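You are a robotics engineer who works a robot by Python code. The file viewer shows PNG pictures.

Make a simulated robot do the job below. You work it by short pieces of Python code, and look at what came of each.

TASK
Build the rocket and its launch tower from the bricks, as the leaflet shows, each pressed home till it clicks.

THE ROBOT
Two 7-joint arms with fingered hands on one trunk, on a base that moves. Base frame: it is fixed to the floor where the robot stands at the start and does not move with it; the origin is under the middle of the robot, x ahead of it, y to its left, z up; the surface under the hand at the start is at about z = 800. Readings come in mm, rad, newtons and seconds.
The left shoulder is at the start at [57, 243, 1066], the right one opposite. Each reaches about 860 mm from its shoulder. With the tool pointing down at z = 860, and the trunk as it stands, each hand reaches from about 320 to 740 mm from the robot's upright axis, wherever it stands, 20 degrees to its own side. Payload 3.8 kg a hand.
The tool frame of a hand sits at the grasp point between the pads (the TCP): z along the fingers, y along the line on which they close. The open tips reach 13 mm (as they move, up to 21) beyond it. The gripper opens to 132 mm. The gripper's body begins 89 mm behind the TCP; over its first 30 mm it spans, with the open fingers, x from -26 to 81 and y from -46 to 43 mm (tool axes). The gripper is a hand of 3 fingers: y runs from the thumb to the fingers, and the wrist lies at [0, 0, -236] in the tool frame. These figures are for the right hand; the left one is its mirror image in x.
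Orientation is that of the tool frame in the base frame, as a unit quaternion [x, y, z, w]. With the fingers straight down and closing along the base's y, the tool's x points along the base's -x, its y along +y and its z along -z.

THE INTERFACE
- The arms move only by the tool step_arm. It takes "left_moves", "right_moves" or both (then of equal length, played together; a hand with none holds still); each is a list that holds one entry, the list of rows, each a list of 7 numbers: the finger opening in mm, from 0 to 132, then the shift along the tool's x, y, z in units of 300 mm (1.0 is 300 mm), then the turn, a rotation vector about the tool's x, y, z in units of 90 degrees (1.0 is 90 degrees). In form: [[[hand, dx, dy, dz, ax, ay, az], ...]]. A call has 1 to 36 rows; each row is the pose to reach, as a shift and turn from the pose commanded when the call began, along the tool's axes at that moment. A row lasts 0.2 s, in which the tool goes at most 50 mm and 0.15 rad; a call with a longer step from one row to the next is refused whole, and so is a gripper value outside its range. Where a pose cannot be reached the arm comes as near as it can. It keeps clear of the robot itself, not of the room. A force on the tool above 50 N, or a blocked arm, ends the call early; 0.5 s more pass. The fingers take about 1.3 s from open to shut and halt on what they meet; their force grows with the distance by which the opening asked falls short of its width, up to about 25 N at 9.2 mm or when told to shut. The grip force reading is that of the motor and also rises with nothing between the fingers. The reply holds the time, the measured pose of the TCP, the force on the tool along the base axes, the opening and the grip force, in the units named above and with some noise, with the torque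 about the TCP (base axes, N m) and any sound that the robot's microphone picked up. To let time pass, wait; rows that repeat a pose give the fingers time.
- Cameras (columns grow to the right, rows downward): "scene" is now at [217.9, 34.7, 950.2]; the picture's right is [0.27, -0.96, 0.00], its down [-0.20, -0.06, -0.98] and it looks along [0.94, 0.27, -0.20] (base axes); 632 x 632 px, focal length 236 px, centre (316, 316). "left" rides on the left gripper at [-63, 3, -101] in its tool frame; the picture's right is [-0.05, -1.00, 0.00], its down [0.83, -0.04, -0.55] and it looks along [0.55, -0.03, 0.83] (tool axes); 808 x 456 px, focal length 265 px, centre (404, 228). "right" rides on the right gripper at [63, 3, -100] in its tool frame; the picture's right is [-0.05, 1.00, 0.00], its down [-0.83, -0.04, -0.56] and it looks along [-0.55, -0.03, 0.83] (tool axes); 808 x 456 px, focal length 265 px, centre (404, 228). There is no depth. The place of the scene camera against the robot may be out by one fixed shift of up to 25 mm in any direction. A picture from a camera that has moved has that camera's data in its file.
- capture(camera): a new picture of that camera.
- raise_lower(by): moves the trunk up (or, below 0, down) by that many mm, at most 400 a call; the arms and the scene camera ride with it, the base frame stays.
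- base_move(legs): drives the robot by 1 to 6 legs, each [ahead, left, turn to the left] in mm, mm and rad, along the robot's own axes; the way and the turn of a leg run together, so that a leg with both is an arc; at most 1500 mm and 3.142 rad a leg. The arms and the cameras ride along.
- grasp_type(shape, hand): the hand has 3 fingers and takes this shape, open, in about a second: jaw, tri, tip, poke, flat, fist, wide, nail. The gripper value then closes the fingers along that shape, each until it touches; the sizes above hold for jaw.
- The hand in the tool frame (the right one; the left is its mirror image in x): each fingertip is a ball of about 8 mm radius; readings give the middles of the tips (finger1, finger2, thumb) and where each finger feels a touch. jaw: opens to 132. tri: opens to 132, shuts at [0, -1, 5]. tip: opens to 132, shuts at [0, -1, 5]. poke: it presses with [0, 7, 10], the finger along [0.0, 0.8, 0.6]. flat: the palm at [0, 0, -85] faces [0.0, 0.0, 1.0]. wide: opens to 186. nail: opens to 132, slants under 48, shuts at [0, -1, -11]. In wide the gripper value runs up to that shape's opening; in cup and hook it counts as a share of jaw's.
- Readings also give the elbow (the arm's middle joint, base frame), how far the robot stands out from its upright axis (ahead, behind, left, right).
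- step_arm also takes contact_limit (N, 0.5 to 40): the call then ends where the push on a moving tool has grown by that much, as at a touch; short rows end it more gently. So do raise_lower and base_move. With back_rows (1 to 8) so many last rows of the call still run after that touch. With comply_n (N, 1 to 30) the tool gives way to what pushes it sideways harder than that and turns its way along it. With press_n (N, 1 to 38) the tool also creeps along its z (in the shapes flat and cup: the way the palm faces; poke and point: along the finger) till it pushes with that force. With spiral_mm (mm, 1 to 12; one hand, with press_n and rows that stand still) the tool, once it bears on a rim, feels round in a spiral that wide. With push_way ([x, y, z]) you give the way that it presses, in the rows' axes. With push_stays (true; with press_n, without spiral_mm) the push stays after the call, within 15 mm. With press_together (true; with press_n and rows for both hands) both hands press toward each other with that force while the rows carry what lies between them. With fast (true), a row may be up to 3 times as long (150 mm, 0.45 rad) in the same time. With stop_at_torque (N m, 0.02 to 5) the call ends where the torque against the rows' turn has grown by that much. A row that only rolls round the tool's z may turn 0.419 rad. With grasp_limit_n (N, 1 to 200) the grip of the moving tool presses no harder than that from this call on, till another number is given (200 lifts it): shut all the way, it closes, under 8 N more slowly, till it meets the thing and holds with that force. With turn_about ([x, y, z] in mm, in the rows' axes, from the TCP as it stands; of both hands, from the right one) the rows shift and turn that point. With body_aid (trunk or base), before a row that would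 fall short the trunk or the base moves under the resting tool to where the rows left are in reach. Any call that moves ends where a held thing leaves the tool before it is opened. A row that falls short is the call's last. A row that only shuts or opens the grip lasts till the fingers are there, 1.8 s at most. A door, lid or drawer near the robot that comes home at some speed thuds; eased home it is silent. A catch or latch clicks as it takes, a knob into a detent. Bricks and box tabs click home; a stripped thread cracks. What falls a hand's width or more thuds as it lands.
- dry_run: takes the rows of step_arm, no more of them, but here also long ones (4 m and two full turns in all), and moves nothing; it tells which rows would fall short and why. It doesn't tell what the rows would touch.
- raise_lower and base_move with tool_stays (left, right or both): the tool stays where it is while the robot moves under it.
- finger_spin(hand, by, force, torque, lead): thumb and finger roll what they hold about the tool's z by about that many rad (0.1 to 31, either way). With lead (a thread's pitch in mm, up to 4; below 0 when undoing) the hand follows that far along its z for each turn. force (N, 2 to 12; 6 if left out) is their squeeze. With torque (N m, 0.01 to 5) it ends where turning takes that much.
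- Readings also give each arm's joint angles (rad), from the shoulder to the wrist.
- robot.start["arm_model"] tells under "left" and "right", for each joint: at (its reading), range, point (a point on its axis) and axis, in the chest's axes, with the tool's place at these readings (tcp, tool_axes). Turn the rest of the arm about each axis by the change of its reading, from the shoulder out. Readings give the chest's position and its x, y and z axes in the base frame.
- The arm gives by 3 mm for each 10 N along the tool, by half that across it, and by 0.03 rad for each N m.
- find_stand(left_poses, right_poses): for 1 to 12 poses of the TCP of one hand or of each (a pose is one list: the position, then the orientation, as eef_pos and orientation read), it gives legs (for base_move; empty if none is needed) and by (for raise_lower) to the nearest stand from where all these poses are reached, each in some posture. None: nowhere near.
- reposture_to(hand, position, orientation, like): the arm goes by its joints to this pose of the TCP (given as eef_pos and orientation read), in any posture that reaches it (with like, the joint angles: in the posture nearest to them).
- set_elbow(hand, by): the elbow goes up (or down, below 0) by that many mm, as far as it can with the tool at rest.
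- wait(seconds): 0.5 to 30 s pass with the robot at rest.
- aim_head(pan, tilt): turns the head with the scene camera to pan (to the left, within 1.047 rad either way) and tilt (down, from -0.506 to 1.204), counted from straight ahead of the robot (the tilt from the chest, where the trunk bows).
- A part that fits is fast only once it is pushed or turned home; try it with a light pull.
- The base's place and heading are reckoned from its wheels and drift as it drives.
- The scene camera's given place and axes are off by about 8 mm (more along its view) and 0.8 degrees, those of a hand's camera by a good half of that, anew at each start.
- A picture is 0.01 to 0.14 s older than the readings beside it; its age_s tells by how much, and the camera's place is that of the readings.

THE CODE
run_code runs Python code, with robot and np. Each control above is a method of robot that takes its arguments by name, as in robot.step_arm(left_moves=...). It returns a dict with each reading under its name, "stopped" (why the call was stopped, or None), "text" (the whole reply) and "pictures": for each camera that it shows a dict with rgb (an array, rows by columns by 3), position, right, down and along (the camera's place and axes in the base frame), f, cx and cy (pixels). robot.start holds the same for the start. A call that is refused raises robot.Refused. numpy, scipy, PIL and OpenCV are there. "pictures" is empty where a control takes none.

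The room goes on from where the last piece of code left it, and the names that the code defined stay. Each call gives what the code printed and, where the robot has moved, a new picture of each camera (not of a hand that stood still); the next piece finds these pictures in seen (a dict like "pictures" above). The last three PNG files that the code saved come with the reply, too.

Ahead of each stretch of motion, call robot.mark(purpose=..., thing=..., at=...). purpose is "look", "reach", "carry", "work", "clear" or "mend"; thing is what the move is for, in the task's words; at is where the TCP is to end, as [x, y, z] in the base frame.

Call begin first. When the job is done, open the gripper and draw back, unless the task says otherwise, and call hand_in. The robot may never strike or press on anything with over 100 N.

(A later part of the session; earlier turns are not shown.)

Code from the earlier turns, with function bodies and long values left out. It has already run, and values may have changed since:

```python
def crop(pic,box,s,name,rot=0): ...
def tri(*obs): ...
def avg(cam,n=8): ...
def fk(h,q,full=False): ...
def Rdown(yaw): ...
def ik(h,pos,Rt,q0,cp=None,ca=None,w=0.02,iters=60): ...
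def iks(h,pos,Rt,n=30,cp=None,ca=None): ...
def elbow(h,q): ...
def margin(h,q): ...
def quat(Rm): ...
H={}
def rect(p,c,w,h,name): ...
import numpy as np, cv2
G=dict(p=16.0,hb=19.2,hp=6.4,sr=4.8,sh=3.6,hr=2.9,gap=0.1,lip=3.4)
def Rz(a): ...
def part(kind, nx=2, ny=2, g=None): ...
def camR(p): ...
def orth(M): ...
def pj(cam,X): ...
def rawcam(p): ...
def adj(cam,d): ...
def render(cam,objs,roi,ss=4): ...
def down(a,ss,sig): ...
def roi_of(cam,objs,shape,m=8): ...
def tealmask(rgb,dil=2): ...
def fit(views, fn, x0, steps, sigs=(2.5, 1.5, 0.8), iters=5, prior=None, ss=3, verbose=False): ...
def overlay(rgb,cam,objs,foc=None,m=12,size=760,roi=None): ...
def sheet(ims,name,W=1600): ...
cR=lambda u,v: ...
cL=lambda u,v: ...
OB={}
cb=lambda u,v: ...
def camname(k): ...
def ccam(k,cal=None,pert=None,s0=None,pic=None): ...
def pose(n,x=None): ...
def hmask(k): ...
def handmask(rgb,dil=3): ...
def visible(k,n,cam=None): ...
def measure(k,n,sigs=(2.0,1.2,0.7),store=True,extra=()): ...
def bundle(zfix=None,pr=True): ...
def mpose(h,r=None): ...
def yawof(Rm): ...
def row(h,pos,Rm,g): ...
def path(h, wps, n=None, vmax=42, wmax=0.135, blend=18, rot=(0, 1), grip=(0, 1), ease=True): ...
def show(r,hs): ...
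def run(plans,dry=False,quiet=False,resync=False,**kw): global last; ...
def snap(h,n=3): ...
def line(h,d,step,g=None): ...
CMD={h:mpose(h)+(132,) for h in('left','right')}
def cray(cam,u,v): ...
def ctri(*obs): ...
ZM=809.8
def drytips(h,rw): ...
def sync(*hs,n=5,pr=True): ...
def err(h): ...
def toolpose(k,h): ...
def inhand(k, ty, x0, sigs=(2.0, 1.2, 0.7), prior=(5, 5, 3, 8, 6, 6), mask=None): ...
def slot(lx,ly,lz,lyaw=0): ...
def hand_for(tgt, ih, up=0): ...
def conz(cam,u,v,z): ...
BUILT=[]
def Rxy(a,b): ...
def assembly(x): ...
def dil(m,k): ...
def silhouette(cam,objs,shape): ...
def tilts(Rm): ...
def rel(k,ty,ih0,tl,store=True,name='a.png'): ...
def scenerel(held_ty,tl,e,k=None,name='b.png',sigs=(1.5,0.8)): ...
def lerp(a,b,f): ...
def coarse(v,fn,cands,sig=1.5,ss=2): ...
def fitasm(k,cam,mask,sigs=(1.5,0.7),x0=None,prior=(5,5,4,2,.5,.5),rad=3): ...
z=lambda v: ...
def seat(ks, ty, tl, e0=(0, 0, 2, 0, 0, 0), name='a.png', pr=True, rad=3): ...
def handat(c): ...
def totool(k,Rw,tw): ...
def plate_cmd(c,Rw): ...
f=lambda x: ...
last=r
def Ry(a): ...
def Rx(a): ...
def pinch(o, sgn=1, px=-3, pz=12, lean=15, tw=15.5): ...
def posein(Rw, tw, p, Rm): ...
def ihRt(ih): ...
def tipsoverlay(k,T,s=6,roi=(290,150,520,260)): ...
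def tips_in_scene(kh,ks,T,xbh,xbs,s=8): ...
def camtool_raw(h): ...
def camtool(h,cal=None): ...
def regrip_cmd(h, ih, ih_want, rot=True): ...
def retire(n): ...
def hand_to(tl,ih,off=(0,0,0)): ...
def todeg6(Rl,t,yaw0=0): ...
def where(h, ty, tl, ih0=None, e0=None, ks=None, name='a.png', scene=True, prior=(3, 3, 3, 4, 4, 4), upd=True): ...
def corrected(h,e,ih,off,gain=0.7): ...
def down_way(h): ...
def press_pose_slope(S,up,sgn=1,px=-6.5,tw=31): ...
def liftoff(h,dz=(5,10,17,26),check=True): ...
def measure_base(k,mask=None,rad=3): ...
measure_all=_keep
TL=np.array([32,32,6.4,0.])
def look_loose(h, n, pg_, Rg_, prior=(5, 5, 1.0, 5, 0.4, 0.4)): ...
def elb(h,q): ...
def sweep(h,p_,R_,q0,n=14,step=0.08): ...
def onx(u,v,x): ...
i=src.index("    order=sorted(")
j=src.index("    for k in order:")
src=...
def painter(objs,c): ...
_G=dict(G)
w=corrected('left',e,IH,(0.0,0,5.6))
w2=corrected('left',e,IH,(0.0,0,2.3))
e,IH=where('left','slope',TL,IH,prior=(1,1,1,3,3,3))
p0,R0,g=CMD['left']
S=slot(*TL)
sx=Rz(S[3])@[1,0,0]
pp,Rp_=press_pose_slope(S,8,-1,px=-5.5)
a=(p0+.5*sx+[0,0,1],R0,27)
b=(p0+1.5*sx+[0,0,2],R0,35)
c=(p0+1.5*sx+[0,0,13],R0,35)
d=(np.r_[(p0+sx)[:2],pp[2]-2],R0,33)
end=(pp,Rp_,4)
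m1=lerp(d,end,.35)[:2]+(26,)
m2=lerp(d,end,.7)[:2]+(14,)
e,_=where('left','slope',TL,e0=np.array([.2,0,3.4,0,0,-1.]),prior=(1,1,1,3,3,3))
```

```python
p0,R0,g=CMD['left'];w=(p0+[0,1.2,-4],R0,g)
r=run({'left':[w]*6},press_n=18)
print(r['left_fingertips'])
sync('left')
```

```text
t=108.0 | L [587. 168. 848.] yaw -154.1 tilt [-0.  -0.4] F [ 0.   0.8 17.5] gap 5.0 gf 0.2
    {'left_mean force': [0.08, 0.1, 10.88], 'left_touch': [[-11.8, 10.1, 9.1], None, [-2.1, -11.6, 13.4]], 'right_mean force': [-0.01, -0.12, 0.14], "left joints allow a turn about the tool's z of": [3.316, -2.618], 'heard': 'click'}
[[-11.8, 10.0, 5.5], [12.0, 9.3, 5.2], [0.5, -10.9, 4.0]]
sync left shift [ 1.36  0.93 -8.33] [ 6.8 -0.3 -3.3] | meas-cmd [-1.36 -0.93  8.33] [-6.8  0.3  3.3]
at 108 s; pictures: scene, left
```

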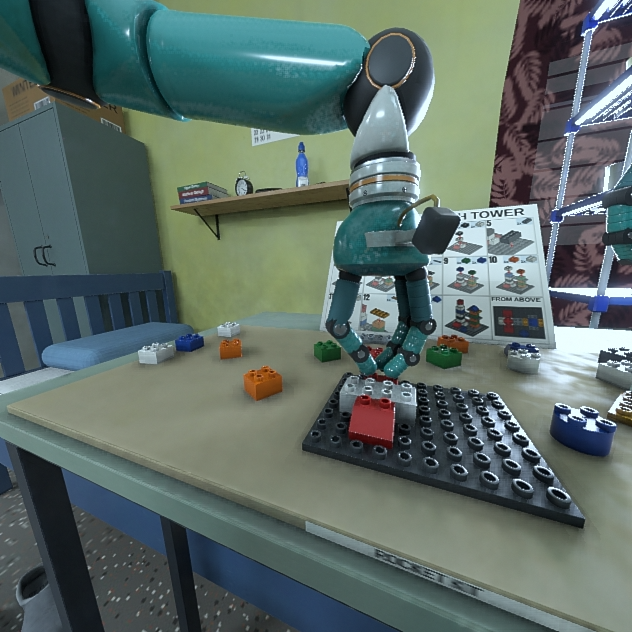

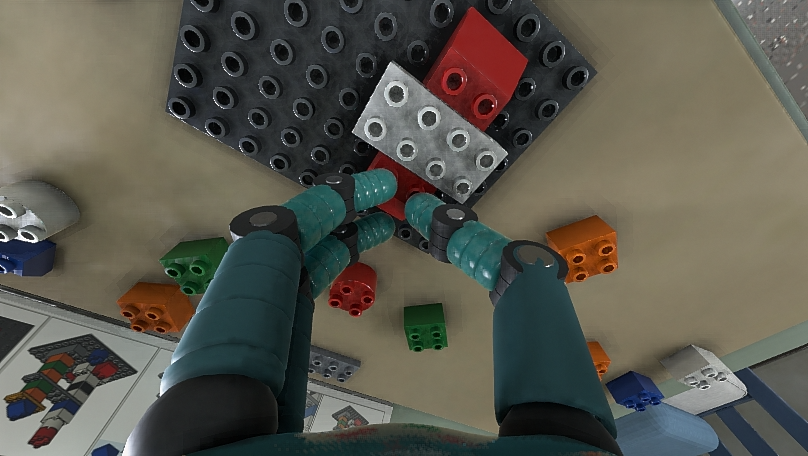

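```python
robot.mark(purpose='clear',thing='second red slope brick',at=(CMD['left'][0]+[0,0,30]).tolist())
r=liftoff('left',dz=(7,13,21,30))
sync('left','right')
e,_=where('left','slope',TL,e0=np.array([0,0,0.3,0,0,0.]),prior=(1,1,1,3,3,3))
```

```text
t=109.2 | L [590.3 167.8 871.1] yaw -154.2 tilt [-0.1 -0. ] F [-0.5 -0.1  0.4] gap 2.9 gf 0.1
    {"left joints allow a turn about the tool's z of": [3.316, -3.316]}
S21 base [552.98 137.29 809.86  -4.73   0.01   0.07] [29.2]
sync left shift [0. 0. 0.] [-0.  0.  0.] | meas-cmd [ 1.94 -1.13  1.43] [-1.   1.6  1.4]
sync right shift [ 0.1  -0.    0.36] [-0.4 -0.6 -0.9] | meas-cmd [-0.46  0.67  0.29] [0.5 1.9 1. ]
   L46 base [553.48 137.05 809.87  -4.75   0.15   0.02] [15.]
   S22 base [553.07 137.22 809.81  -4.8   -0.04   0.06] [29.5]
  start [0.  0.  0.3 0.  0.  0. ] 
brick-seat [ 0.51  0.18 -0.18 -0.13  0.42 -1.  ] +- [0.09 0.05 0.1  0.16 0.14 0.21] [12.8 20.5]
  inhand [  1.13   1.52 -54.57 149.43  -0.     1.18]
at 109 s; pictures: scene, left, a.png
```

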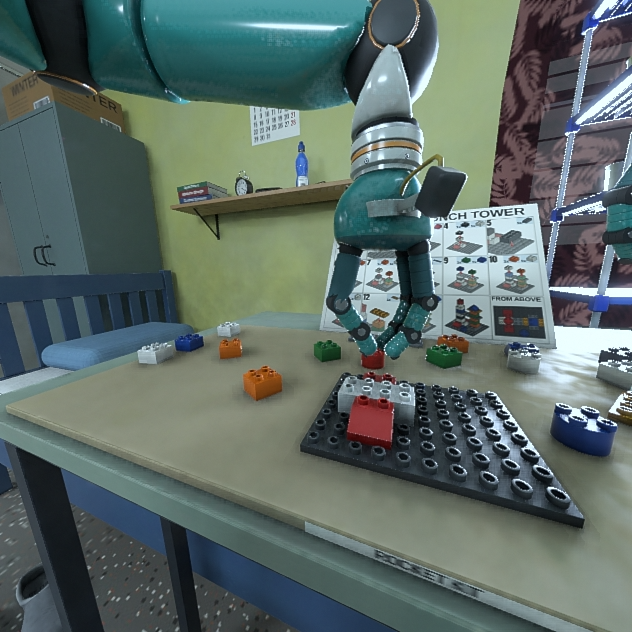

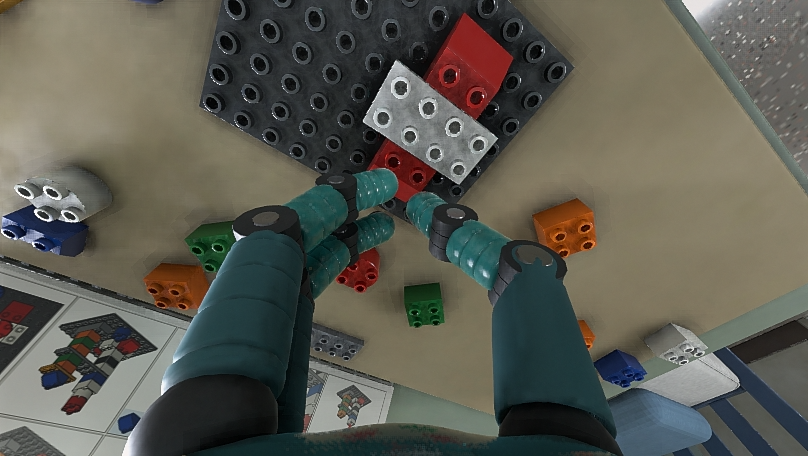

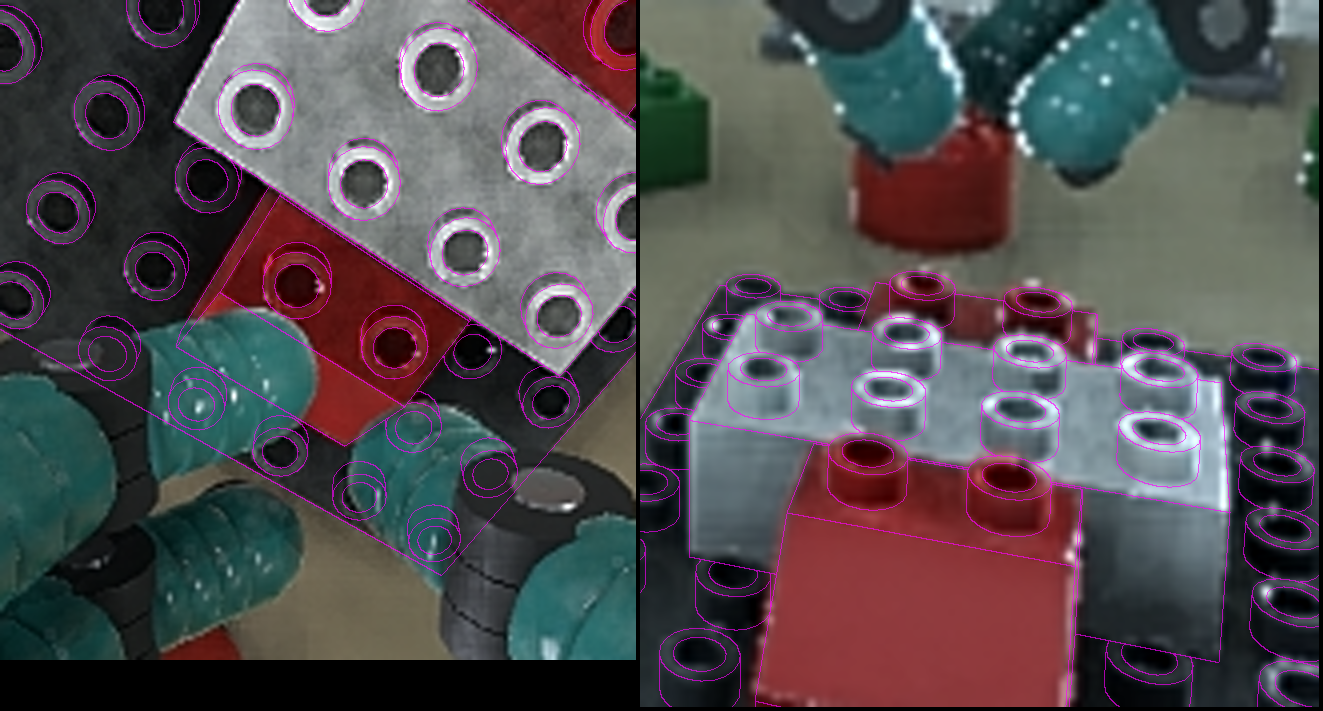

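```python
BUILT.append(('slope',list(TL),'red2'))
GZ=16.6   # TCP above the brick's bottom at the grasp
def grasp_pose(o,hy,gz=GZ): 
    return o[:3]+[0,0,gz]-Rz(hy)@[0,-0.5,0],Rdown(hy)
def near_yaw(y,ref,per=90): return y+per*np.round((ref-y)/per)
o=OB['whiteC']['x'];hy=near_yaw(o[3],0);o[3]=hy;pg,Rg=grasp_pose(o,hy)
pl=path('left',([CMD['left'][0]+[0,15,22],[590,365,925]],Rdown(235),44),vmax=42,blend=12)
pr=path('right',([pg+[-4,0,60],pg+[0,0,24]],Rg,44),n=len(pl),blend=12)
robot.mark(purpose='reach',thing='white 2x2 brick',at=pg.tolist())
r=run({'left':pl,'right':pr})
o2=look_loose('right','whiteC',pg,Rg);print(o,o2,err('right'))
kR=[k for k in H if k[0]=='R'][-1];measure_all(kR,['black','grey','yellow','blueslope','whiteround'])
sheet([tipsoverlay(kR,last['right_fingertips'])],'b.png')
```

```text
t=111.0 | L [590.4 365.5 923.7] yaw -124.8 tilt [-0.  -0.2] F [-0.1  1.6  0.8] gap 41.7 gf 0.0 | R [ 685.2 -103.5  851.2] yaw 15.9 tilt [-0.2 -0.3] F [ 0.  -0.4 -0.3] gap 43.3 gf 0.0
    {"left joints allow a turn about the tool's z of": [3.491, -2.618], "right joints allow a turn about the tool's z of": [3.84, -1.92]}
R3 whiteC offset in brick axes [-2.1  -0.09  0.31  0.17] [0.06 0.02 0.1  0.07] [25.5]
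[ 685.39 -102.66  809.8    15.98] [ 683.39 -103.33  810.11   16.15] (array([-0.05, -1.32,  0.8 ]), array([-0.,  0., -0.]))
R3 grey [-1.7 -0.  -0.2]; yellow [-0.7 -1.4  0.1]; blueslope [-1.8 -1.9 -1. ]
at 111 s; pictures: scene, right, left, a.png, b.png
```

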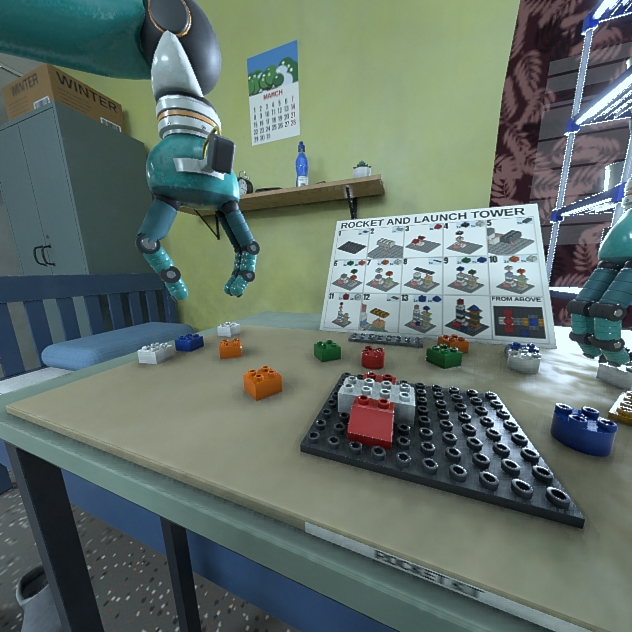

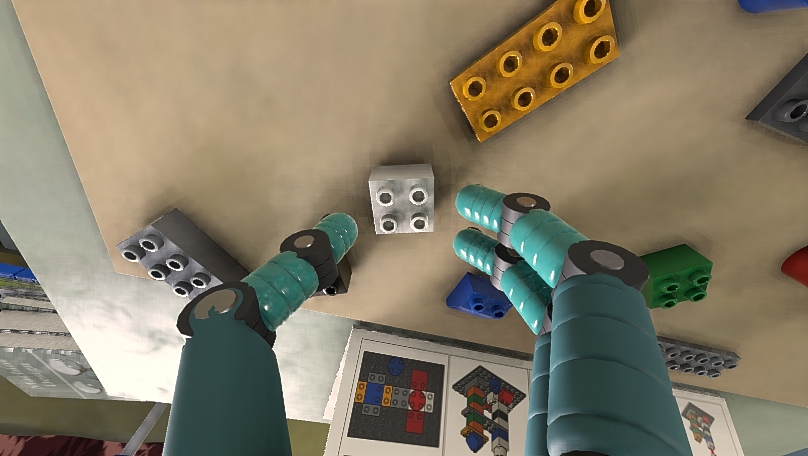

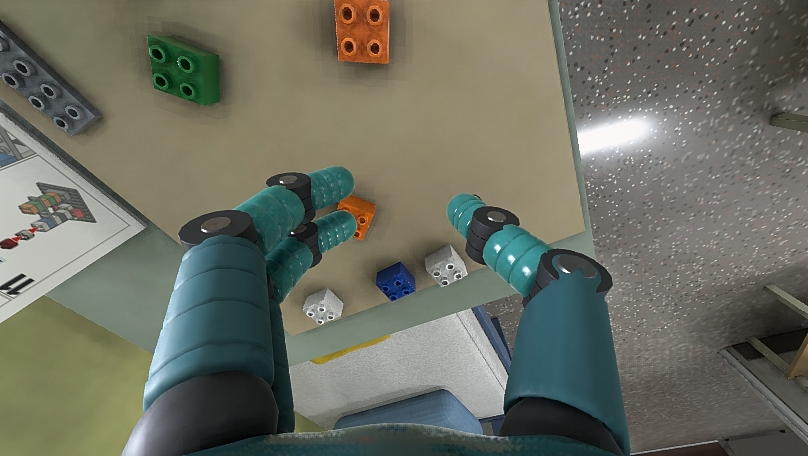

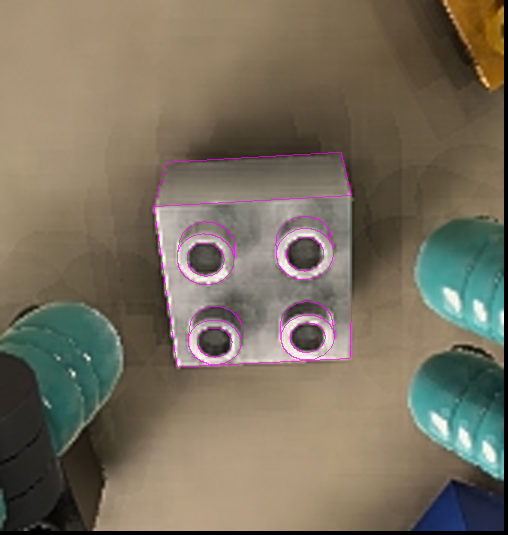

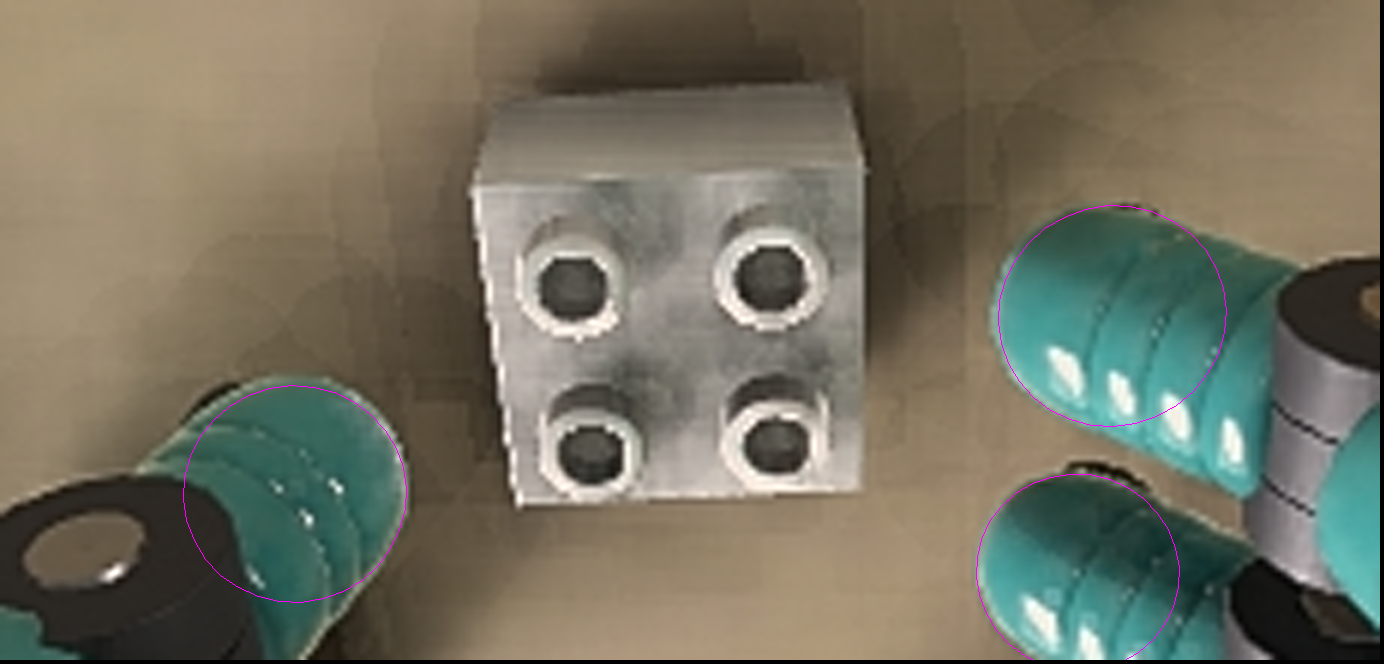

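```python
def take(h,n,o2,hy=None,gz=GZ,ask=15,lim=10,gopen=40,lift=(3,9,18),bias=(0,0,0)):
    o=np.array(o2,float);o[2]=0.5*(o[2]+ZM);hy=o[3] if hy is None else hy;pg,Rg=grasp_pose(o,hy,gz);pg=pg+Rz(hy)@np.array(bias,float)
    robot.mark(purpose='reach',thing=NAME[n],at=pg.tolist())
    pl=path(h,([pg],Rg,gopen),vmax=11)
    r=run({h:pl+[(pg,Rg,ask),(pg,Rg,ask)]},grasp_limit_n=lim)
    retire(n);robot.mark(purpose='carry',thing=NAME[n],at=(pg+[0,0,lift[-1]]).tolist())
    r=run({h:[(pg+[0,0,z],Rg,ask) for z in lift]});print(r[h+'_fingertips'])
    k=snap(h);ih0=posein(Rz(o[3]),o[:3],pg,Rg)
    ih,sd,rs,sc=inhand(k,OB[n]['ty'],ih0,sigs=(2.5,1.5,.7),prior=(2,2,1.5,6,2,2));print('inhand',ih,sd,rs)
    sheet([overlay(H[k]['rgb'],*sc[:2],m=40,size=700)],'a.png');return ih
NAME=dict(whiteC='white 2x2 brick',whiteA='white 2x2 brick',whiteB='white 2x2 brick',black='black 2x2 brick',grey='grey 2x4 brick',orA='orange 2x2 brick',orB='orange 2x2 brick',orC='orange 2x2 brick',green1='green 2x2 brick',green2='green 2x2 brick',blue='blue 2x2 brick',long='grey 2x8 plate',yellow='yellow 2x4 plate',whiteround='white round brick',redround='red round brick',blueround='blue round brick',blueslope='blue slope brick')
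crop(H[kR],(330,330,560,456),7,'b.png',180)
IH=take('right','whiteC',o2)
```

```text
t=113.0 | R [ 683.  -103.3  826.5] yaw 16.0 tilt [-0.1 -0.1] F [-1.   0.8  4.3] gap 19.6 gf 9.7
    {'left_mean force': [-0.22, 0.41, -0.36], 'right_mean force': [-0.68, 0.64, 3.4], "right joints allow a turn about the tool's z of": [3.84, -1.92]}
t=114.0 | R [ 683.4 -102.7  844. ] yaw 16.0 tilt [-0.1 -0.2] F [ 0.3 -0.5  0.2] gap 19.3 gf 9.6
    {'right_touch': [[10.8, 16.6, 4.9], [-12.1, 17.2, 5.7], [0.1, -14.3, 4.0]], "right joints allow a turn about the tool's z of": [3.84, -1.92]}
[[11.6, 19.7, 4.9], [-11.9, 19.8, 5.4], [-0.5, -18.3, 3.4]]
inhand [ -0.17   1.56 -16.21   0.23  -0.3   -0.63] [0.1  0.07 0.1  0.1  0.17 0.14] [26.8]
at 114 s; pictures: scene, right, b.png, a.png
```

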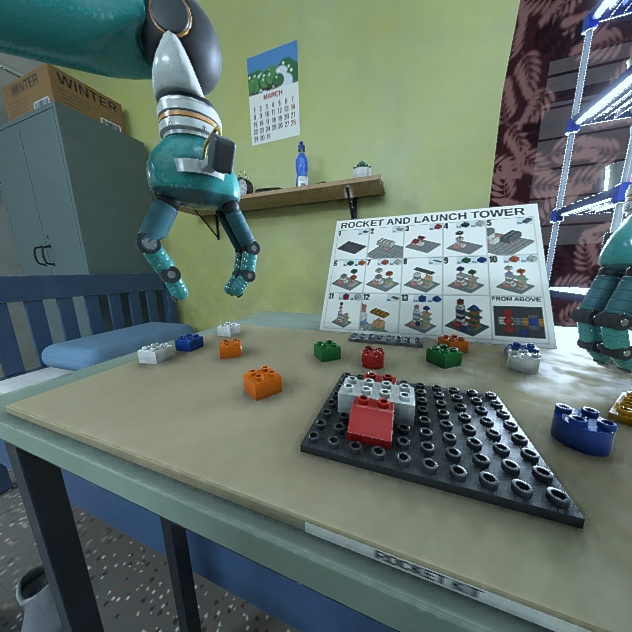

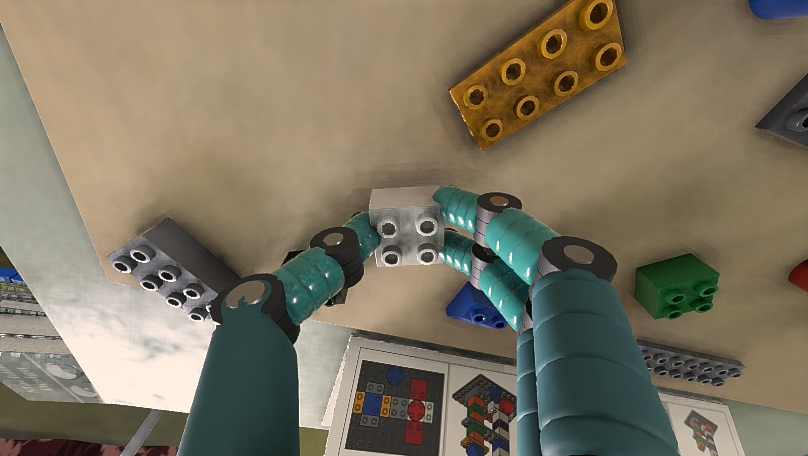

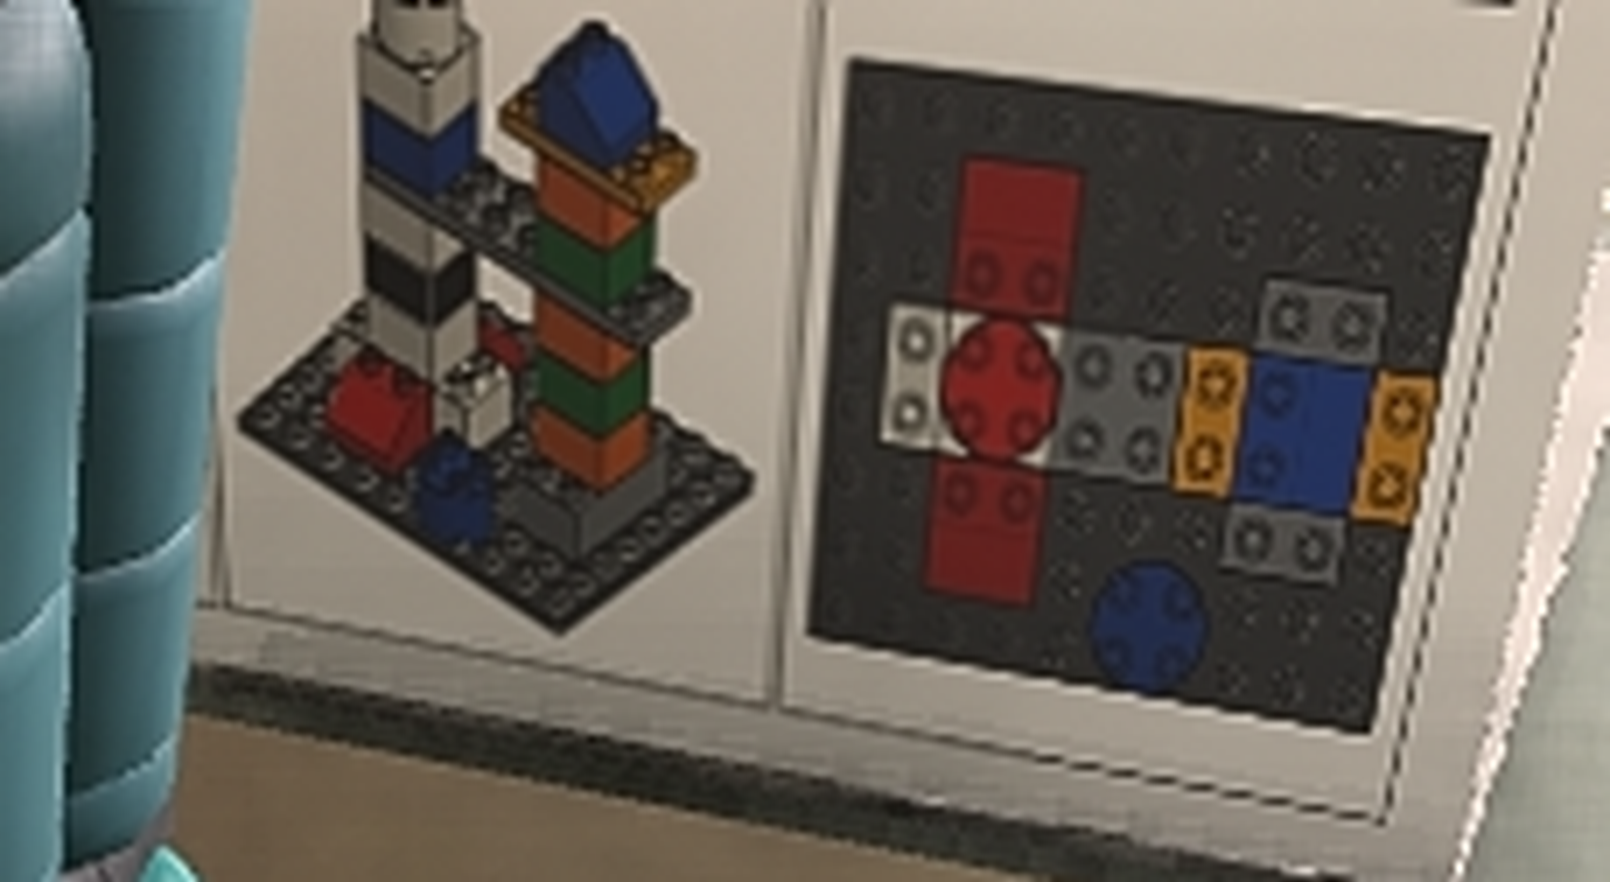

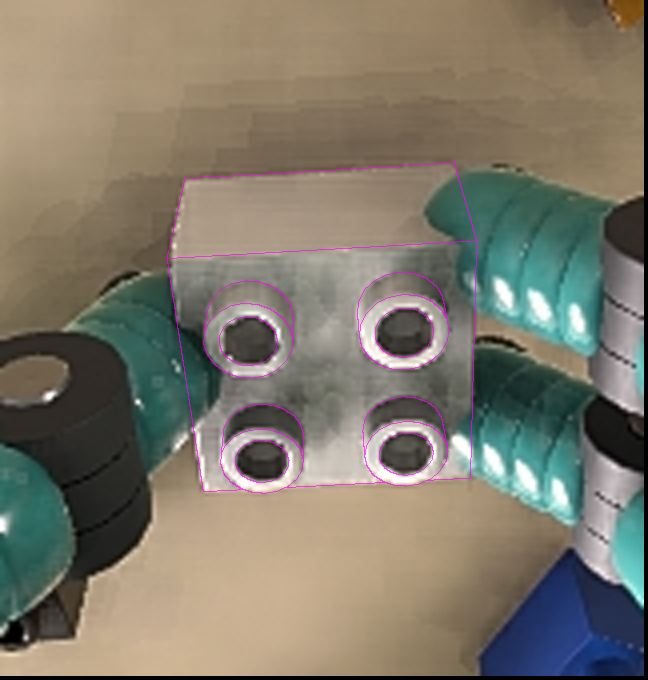

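```python
def carry(h,n,tl,ih,zc=None,up=8,vmax=30,via=None,wmax=.135,off=(0,0),dry=False):
    p1,R1=hand_to(tl,ih,(off[0],off[1],up));p0,R0,g=CMD[h];zc=zc or max(p1[2]+10,866)
    d=p1[:2]-p0[:2];u=d/np.linalg.norm(d)
    pts=via if via is not None else [np.r_[p0[:2]+u*min(15,.1*np.linalg.norm(d)),min(zc,866)]]+([np.r_[p1[:2]-u*min(75,.6*np.linalg.norm(d)),zc]] if zc>867 else [])+[np.r_[p1[:2]-u*4,zc]]
    pl=path(h,(list(pts)+[p1],R1,g),vmax=vmax,wmax=wmax,blend=9,rot=(.05,.85))
    rr=robot.dry_run(**{h+'_moves':[[row(h,*w) for w in pl[:36]]]})
    if 'every row' not in rr['text'] or dry: print(rr['text']);return None
    robot.mark(purpose='carry',thing=NAME[n],at=p1.tolist())
    return run({h:pl})
TL=np.array([0,32,25.6,0.])
r=carry('right','whiteC',TL,IH)
if r and not r['stopped']: e,IH=where('right','b22',TL,IH,prior=(1.5,1.5,1.5,3,3,3))
```

```text
t=116.8 | R [556.3 167.6 859.5] yaw -4.9 tilt [-0.7  0.4] F [-0.1 -0.2  0.4] gap 19.3 gf 10.4
    {'right_touch': [[12.4, 17.0, 5.6], [-11.3, 16.7, 5.4], [0.4, -13.7, 4.1]], "right joints allow a turn about the tool's z of": [2.793, -3.142]}
   R5 base [553.22 137.75 810.26  -4.79   0.02  -0.06] [14.2]
   S23 base [552.98 137.26 809.84  -4.7   -0.02   0.06] [31.]
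  start [ 1.95  0.77  7.21 -0.15 -0.27 -0.13] 
brick-seat [ 2.02  0.66  7.26 -0.31 -0.55 -0.35] +- [0.06 0.05 0.06 0.08 0.12 0.09] [21.8 23.9]
  inhand [  0.43   1.41 -16.67  -0.1   -0.86  -1.13]
at 117 s; pictures: scene, right, a.png
```

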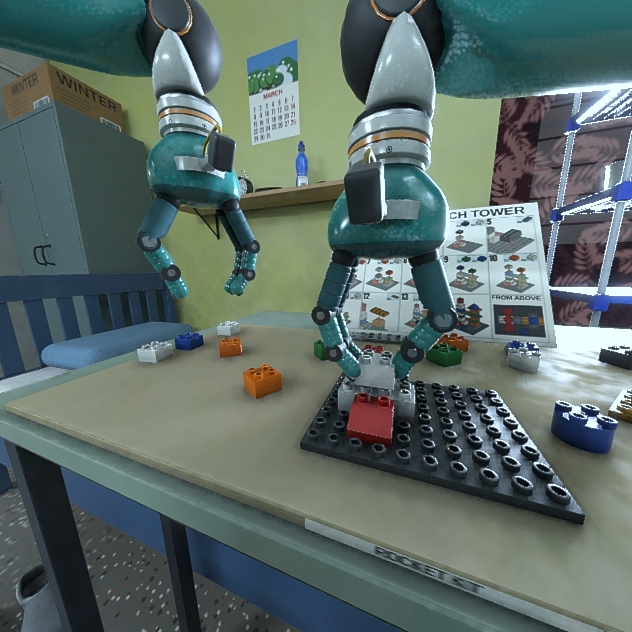

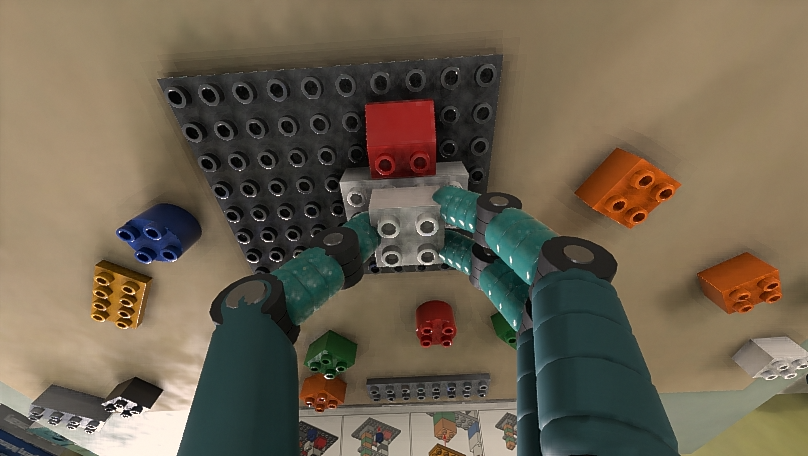

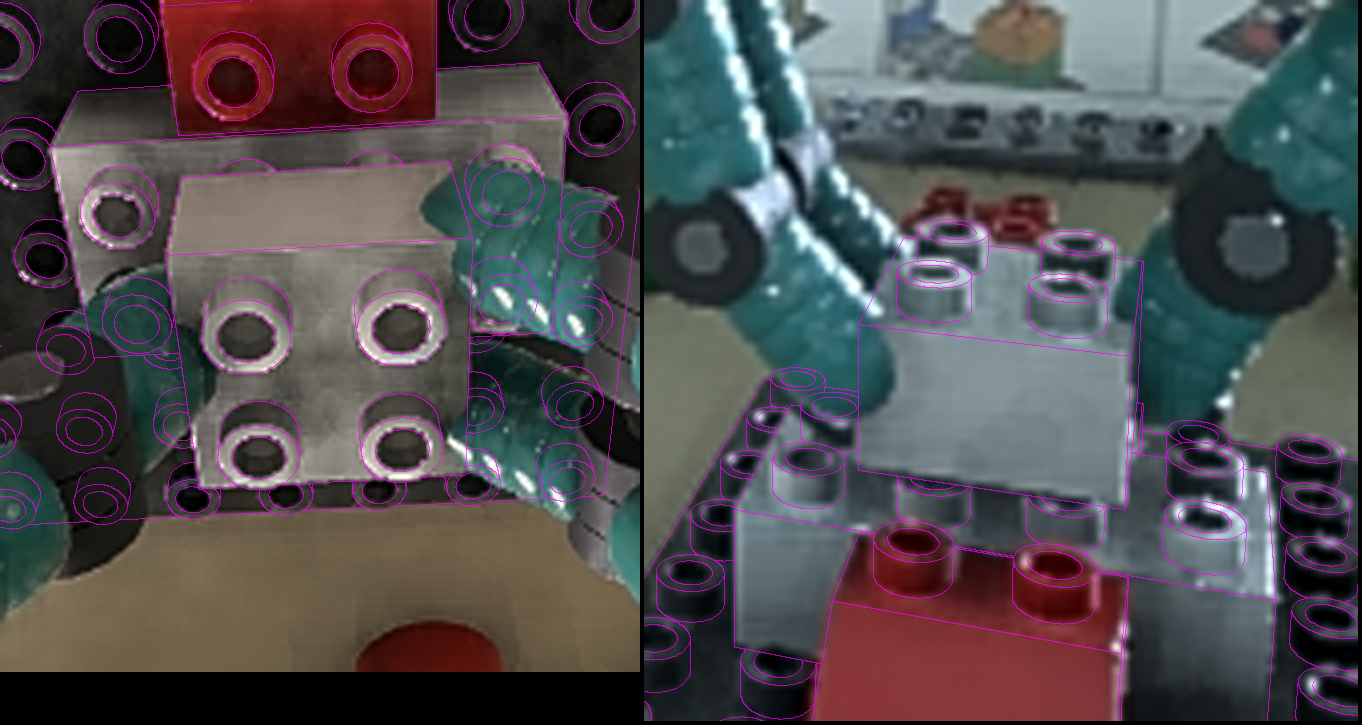

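```python
import glob,os
print(os.getcwd())
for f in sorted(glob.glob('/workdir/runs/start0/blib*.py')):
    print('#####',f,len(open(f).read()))
import inspect
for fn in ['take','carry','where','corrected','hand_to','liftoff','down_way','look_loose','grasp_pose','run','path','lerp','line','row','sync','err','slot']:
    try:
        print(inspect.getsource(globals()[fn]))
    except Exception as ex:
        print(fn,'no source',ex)
```

```text
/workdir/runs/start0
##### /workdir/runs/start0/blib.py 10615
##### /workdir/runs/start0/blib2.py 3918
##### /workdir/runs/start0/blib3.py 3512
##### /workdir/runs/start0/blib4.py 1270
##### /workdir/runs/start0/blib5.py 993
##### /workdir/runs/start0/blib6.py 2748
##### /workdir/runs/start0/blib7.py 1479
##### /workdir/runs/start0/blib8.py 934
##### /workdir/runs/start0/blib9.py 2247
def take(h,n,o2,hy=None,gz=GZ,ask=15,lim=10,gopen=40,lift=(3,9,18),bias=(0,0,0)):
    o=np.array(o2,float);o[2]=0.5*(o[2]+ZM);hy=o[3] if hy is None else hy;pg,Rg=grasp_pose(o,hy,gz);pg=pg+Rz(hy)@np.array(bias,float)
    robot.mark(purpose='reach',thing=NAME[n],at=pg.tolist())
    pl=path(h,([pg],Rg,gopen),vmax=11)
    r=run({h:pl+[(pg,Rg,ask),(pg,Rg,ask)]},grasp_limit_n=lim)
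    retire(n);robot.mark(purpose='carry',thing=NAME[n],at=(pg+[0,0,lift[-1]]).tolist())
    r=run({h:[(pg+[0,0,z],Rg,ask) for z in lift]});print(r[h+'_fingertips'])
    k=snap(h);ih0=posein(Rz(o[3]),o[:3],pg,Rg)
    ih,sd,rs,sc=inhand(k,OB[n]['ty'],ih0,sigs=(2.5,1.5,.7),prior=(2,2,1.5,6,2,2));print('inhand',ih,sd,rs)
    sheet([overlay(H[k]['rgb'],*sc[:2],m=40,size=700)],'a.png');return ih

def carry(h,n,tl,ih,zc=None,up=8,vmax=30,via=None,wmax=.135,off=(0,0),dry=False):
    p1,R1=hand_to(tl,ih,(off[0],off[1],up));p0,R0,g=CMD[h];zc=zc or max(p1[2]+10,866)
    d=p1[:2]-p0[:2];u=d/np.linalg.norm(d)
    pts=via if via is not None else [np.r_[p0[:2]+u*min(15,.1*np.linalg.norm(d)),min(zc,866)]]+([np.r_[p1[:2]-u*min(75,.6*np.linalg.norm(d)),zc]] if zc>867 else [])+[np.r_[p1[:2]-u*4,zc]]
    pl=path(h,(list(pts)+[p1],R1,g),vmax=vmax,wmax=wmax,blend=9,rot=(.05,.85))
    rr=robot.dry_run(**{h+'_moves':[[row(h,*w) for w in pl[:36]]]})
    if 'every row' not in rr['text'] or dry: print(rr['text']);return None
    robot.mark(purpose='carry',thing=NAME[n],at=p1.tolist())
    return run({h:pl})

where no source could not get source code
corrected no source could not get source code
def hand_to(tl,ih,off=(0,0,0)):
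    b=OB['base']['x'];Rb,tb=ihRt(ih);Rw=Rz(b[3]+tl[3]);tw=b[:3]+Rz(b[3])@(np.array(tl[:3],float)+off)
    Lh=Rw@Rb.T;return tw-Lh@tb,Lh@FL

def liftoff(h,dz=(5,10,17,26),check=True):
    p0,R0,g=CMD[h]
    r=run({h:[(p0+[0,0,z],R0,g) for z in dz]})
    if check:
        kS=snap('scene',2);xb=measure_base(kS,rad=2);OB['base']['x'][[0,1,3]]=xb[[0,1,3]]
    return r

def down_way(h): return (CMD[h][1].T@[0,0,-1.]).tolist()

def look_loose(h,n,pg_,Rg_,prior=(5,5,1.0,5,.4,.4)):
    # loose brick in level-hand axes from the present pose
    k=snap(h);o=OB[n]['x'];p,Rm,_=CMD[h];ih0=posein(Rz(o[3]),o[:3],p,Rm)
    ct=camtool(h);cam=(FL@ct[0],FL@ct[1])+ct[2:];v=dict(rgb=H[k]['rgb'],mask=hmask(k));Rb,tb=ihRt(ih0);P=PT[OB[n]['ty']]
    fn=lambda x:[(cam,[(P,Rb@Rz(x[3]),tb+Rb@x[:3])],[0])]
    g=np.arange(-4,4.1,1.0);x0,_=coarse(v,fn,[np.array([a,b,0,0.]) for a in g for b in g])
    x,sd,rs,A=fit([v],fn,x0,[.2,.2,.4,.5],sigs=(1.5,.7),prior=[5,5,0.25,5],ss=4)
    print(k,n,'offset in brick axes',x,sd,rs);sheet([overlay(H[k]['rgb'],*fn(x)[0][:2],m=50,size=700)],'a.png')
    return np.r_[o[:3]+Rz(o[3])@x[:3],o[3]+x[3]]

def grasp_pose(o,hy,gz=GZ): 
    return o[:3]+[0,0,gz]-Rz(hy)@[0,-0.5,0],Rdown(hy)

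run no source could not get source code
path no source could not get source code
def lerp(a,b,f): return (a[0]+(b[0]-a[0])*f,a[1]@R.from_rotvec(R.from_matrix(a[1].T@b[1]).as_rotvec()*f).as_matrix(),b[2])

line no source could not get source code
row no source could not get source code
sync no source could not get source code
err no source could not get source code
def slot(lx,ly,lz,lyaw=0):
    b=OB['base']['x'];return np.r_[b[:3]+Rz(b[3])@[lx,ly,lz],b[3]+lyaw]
at 117 s; pictures: none, as the robot has not moved
```

```python
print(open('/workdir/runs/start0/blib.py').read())
from PIL import Image
Image.fromarray(avg('scene',2)).resize((1264,1264)).save('a.png')
Image.fromarray(avg('right',2)).resize((1616,912)).save('b.png')
```

```text
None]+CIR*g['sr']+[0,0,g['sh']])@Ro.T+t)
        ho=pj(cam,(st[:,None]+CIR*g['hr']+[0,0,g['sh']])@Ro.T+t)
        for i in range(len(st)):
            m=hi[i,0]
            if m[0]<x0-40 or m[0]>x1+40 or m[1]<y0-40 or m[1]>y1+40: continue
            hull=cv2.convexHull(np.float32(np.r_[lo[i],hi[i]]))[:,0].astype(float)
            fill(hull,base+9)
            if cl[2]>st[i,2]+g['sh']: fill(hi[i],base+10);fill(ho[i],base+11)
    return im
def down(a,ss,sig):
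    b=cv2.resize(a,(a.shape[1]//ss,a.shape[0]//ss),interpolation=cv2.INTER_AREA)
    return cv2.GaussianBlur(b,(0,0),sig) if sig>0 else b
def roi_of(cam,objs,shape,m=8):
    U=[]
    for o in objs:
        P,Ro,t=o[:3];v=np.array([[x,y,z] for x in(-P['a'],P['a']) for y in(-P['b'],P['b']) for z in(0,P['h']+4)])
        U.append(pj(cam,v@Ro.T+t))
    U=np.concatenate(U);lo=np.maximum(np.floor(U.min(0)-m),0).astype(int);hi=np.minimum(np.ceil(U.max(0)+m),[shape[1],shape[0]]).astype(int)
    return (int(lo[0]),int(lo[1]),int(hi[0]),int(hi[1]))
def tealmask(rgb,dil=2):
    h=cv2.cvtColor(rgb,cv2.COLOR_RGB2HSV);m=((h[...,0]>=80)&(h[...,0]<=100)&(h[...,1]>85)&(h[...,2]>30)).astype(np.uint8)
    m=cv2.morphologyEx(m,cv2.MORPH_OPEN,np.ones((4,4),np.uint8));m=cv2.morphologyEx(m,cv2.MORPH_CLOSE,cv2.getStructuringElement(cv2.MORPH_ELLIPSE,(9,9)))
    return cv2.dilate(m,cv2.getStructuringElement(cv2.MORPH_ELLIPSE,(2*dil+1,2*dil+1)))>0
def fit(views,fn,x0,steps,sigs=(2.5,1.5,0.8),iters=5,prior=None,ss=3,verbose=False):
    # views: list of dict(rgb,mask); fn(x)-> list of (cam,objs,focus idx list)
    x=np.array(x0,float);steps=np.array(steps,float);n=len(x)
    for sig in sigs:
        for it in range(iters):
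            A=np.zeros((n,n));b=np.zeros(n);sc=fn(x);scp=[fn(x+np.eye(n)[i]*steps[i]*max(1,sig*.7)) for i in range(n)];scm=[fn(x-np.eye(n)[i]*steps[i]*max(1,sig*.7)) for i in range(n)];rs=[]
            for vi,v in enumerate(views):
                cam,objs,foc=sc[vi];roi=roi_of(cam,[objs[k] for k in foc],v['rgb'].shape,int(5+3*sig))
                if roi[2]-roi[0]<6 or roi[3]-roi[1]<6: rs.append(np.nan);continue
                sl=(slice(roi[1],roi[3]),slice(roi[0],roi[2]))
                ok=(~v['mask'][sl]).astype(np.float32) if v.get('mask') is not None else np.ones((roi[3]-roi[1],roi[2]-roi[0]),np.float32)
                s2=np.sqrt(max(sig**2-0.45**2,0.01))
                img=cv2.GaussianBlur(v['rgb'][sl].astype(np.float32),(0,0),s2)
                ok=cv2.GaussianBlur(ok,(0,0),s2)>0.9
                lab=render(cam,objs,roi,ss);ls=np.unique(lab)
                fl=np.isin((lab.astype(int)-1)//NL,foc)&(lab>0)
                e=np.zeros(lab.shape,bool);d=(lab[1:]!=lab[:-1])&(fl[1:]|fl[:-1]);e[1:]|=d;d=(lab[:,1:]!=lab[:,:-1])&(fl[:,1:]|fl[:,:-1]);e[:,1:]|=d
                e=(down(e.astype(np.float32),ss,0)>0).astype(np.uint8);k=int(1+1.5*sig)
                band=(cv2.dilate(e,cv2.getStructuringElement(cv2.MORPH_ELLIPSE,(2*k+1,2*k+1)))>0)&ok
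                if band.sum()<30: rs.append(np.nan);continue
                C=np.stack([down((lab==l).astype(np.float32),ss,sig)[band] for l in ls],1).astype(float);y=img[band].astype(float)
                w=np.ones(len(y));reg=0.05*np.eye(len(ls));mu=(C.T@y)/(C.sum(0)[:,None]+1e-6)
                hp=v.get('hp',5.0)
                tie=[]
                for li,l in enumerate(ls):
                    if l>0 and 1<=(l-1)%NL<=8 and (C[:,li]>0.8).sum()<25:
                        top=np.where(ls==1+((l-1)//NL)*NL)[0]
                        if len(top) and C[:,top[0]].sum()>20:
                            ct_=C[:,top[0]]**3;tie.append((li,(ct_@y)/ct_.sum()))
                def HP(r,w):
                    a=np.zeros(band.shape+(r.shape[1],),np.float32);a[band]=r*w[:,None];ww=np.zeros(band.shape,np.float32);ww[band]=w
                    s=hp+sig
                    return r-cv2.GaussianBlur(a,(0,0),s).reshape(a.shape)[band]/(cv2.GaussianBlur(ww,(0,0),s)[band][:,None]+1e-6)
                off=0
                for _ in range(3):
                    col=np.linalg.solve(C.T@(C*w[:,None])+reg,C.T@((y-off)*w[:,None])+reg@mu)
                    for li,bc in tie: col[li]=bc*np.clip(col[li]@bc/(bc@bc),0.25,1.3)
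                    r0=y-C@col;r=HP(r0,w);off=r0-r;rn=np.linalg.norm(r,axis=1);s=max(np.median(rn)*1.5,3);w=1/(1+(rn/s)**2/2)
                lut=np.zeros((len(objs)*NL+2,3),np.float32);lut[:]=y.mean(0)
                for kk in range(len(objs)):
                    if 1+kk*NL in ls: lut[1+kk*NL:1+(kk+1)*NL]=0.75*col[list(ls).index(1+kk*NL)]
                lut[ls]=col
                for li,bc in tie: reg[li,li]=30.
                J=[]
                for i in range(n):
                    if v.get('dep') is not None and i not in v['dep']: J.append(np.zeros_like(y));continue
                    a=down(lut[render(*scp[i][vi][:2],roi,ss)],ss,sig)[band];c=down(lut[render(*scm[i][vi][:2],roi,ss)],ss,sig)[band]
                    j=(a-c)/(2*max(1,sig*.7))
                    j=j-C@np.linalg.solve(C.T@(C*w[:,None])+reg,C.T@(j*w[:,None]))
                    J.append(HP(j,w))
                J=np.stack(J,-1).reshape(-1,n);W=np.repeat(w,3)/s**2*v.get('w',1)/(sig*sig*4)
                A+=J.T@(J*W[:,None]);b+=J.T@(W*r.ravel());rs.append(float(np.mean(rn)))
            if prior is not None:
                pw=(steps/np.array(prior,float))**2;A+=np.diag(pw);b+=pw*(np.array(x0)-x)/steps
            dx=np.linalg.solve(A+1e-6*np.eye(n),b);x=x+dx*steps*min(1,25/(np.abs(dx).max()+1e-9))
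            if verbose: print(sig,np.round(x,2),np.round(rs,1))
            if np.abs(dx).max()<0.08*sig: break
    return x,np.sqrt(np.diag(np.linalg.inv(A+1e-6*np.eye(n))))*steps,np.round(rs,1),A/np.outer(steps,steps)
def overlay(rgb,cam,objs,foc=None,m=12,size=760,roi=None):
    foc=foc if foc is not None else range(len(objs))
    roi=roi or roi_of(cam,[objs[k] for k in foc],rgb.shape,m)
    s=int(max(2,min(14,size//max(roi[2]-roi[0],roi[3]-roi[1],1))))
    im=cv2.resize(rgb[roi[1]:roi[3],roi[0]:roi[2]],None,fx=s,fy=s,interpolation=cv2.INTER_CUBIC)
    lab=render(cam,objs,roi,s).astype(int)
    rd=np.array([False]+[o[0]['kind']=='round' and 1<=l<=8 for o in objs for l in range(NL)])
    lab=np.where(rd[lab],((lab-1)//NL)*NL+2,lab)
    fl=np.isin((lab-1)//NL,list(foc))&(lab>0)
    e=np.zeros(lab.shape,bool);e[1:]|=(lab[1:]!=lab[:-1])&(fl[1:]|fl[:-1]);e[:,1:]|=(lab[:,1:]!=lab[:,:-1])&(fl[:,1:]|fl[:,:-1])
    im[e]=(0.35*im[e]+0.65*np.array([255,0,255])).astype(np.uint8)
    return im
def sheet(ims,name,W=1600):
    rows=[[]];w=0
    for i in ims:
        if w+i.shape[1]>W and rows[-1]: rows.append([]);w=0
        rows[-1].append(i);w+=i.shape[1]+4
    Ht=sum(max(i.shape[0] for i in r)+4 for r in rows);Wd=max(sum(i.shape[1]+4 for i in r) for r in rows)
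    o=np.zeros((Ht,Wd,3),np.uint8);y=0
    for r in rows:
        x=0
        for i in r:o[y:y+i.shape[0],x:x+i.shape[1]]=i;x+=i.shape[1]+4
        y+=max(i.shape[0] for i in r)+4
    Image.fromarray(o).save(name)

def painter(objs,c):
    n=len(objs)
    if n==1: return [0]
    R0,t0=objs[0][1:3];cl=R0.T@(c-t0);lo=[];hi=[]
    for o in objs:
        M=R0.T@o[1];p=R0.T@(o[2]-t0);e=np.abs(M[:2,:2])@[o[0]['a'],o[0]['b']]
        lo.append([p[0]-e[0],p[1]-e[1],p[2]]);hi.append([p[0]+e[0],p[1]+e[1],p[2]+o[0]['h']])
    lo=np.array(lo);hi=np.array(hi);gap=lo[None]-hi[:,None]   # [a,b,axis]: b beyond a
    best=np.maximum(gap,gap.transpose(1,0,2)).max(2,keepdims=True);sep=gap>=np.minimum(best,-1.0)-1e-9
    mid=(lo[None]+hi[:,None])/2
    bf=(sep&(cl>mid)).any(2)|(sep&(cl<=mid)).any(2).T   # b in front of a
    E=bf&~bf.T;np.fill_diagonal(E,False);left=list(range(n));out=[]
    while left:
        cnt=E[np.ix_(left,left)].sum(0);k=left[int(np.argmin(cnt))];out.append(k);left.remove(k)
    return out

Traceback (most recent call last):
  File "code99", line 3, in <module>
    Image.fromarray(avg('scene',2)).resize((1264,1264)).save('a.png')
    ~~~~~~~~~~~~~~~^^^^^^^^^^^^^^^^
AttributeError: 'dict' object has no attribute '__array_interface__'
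at 117 s; pictures: none, as the robot has not moved
```

```python
Image.fromarray(avg('scene',2)['rgb']).resize((1264,1264)).save('a.png')
Image.fromarray(avg('right',2)['rgb']).resize((1616,912)).save('b.png')
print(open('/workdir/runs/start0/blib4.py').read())
print(e,IH,TL)
```

```text
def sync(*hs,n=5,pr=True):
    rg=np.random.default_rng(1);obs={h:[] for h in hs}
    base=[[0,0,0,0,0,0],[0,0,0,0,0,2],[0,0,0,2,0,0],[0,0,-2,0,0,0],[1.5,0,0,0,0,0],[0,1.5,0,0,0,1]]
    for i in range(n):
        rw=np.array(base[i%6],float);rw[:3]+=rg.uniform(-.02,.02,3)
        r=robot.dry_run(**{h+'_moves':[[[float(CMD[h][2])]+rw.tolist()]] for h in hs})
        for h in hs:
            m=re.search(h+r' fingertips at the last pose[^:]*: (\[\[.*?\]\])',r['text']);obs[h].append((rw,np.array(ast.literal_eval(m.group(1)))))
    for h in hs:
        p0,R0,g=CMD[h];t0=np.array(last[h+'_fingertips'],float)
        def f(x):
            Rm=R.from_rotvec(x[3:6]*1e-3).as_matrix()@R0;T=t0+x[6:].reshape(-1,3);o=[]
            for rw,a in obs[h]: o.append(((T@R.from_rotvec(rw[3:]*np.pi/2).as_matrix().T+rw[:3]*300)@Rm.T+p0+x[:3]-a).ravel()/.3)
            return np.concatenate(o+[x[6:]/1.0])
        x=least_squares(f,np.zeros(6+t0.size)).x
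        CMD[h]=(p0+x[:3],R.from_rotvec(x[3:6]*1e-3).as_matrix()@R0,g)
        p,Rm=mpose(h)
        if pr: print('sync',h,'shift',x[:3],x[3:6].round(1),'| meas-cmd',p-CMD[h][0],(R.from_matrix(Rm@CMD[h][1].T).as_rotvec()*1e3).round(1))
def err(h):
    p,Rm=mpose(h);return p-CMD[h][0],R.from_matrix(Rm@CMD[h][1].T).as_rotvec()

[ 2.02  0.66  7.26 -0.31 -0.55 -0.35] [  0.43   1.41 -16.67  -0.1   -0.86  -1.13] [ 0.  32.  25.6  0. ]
at 117 s; pictures: a.png, b.png
```

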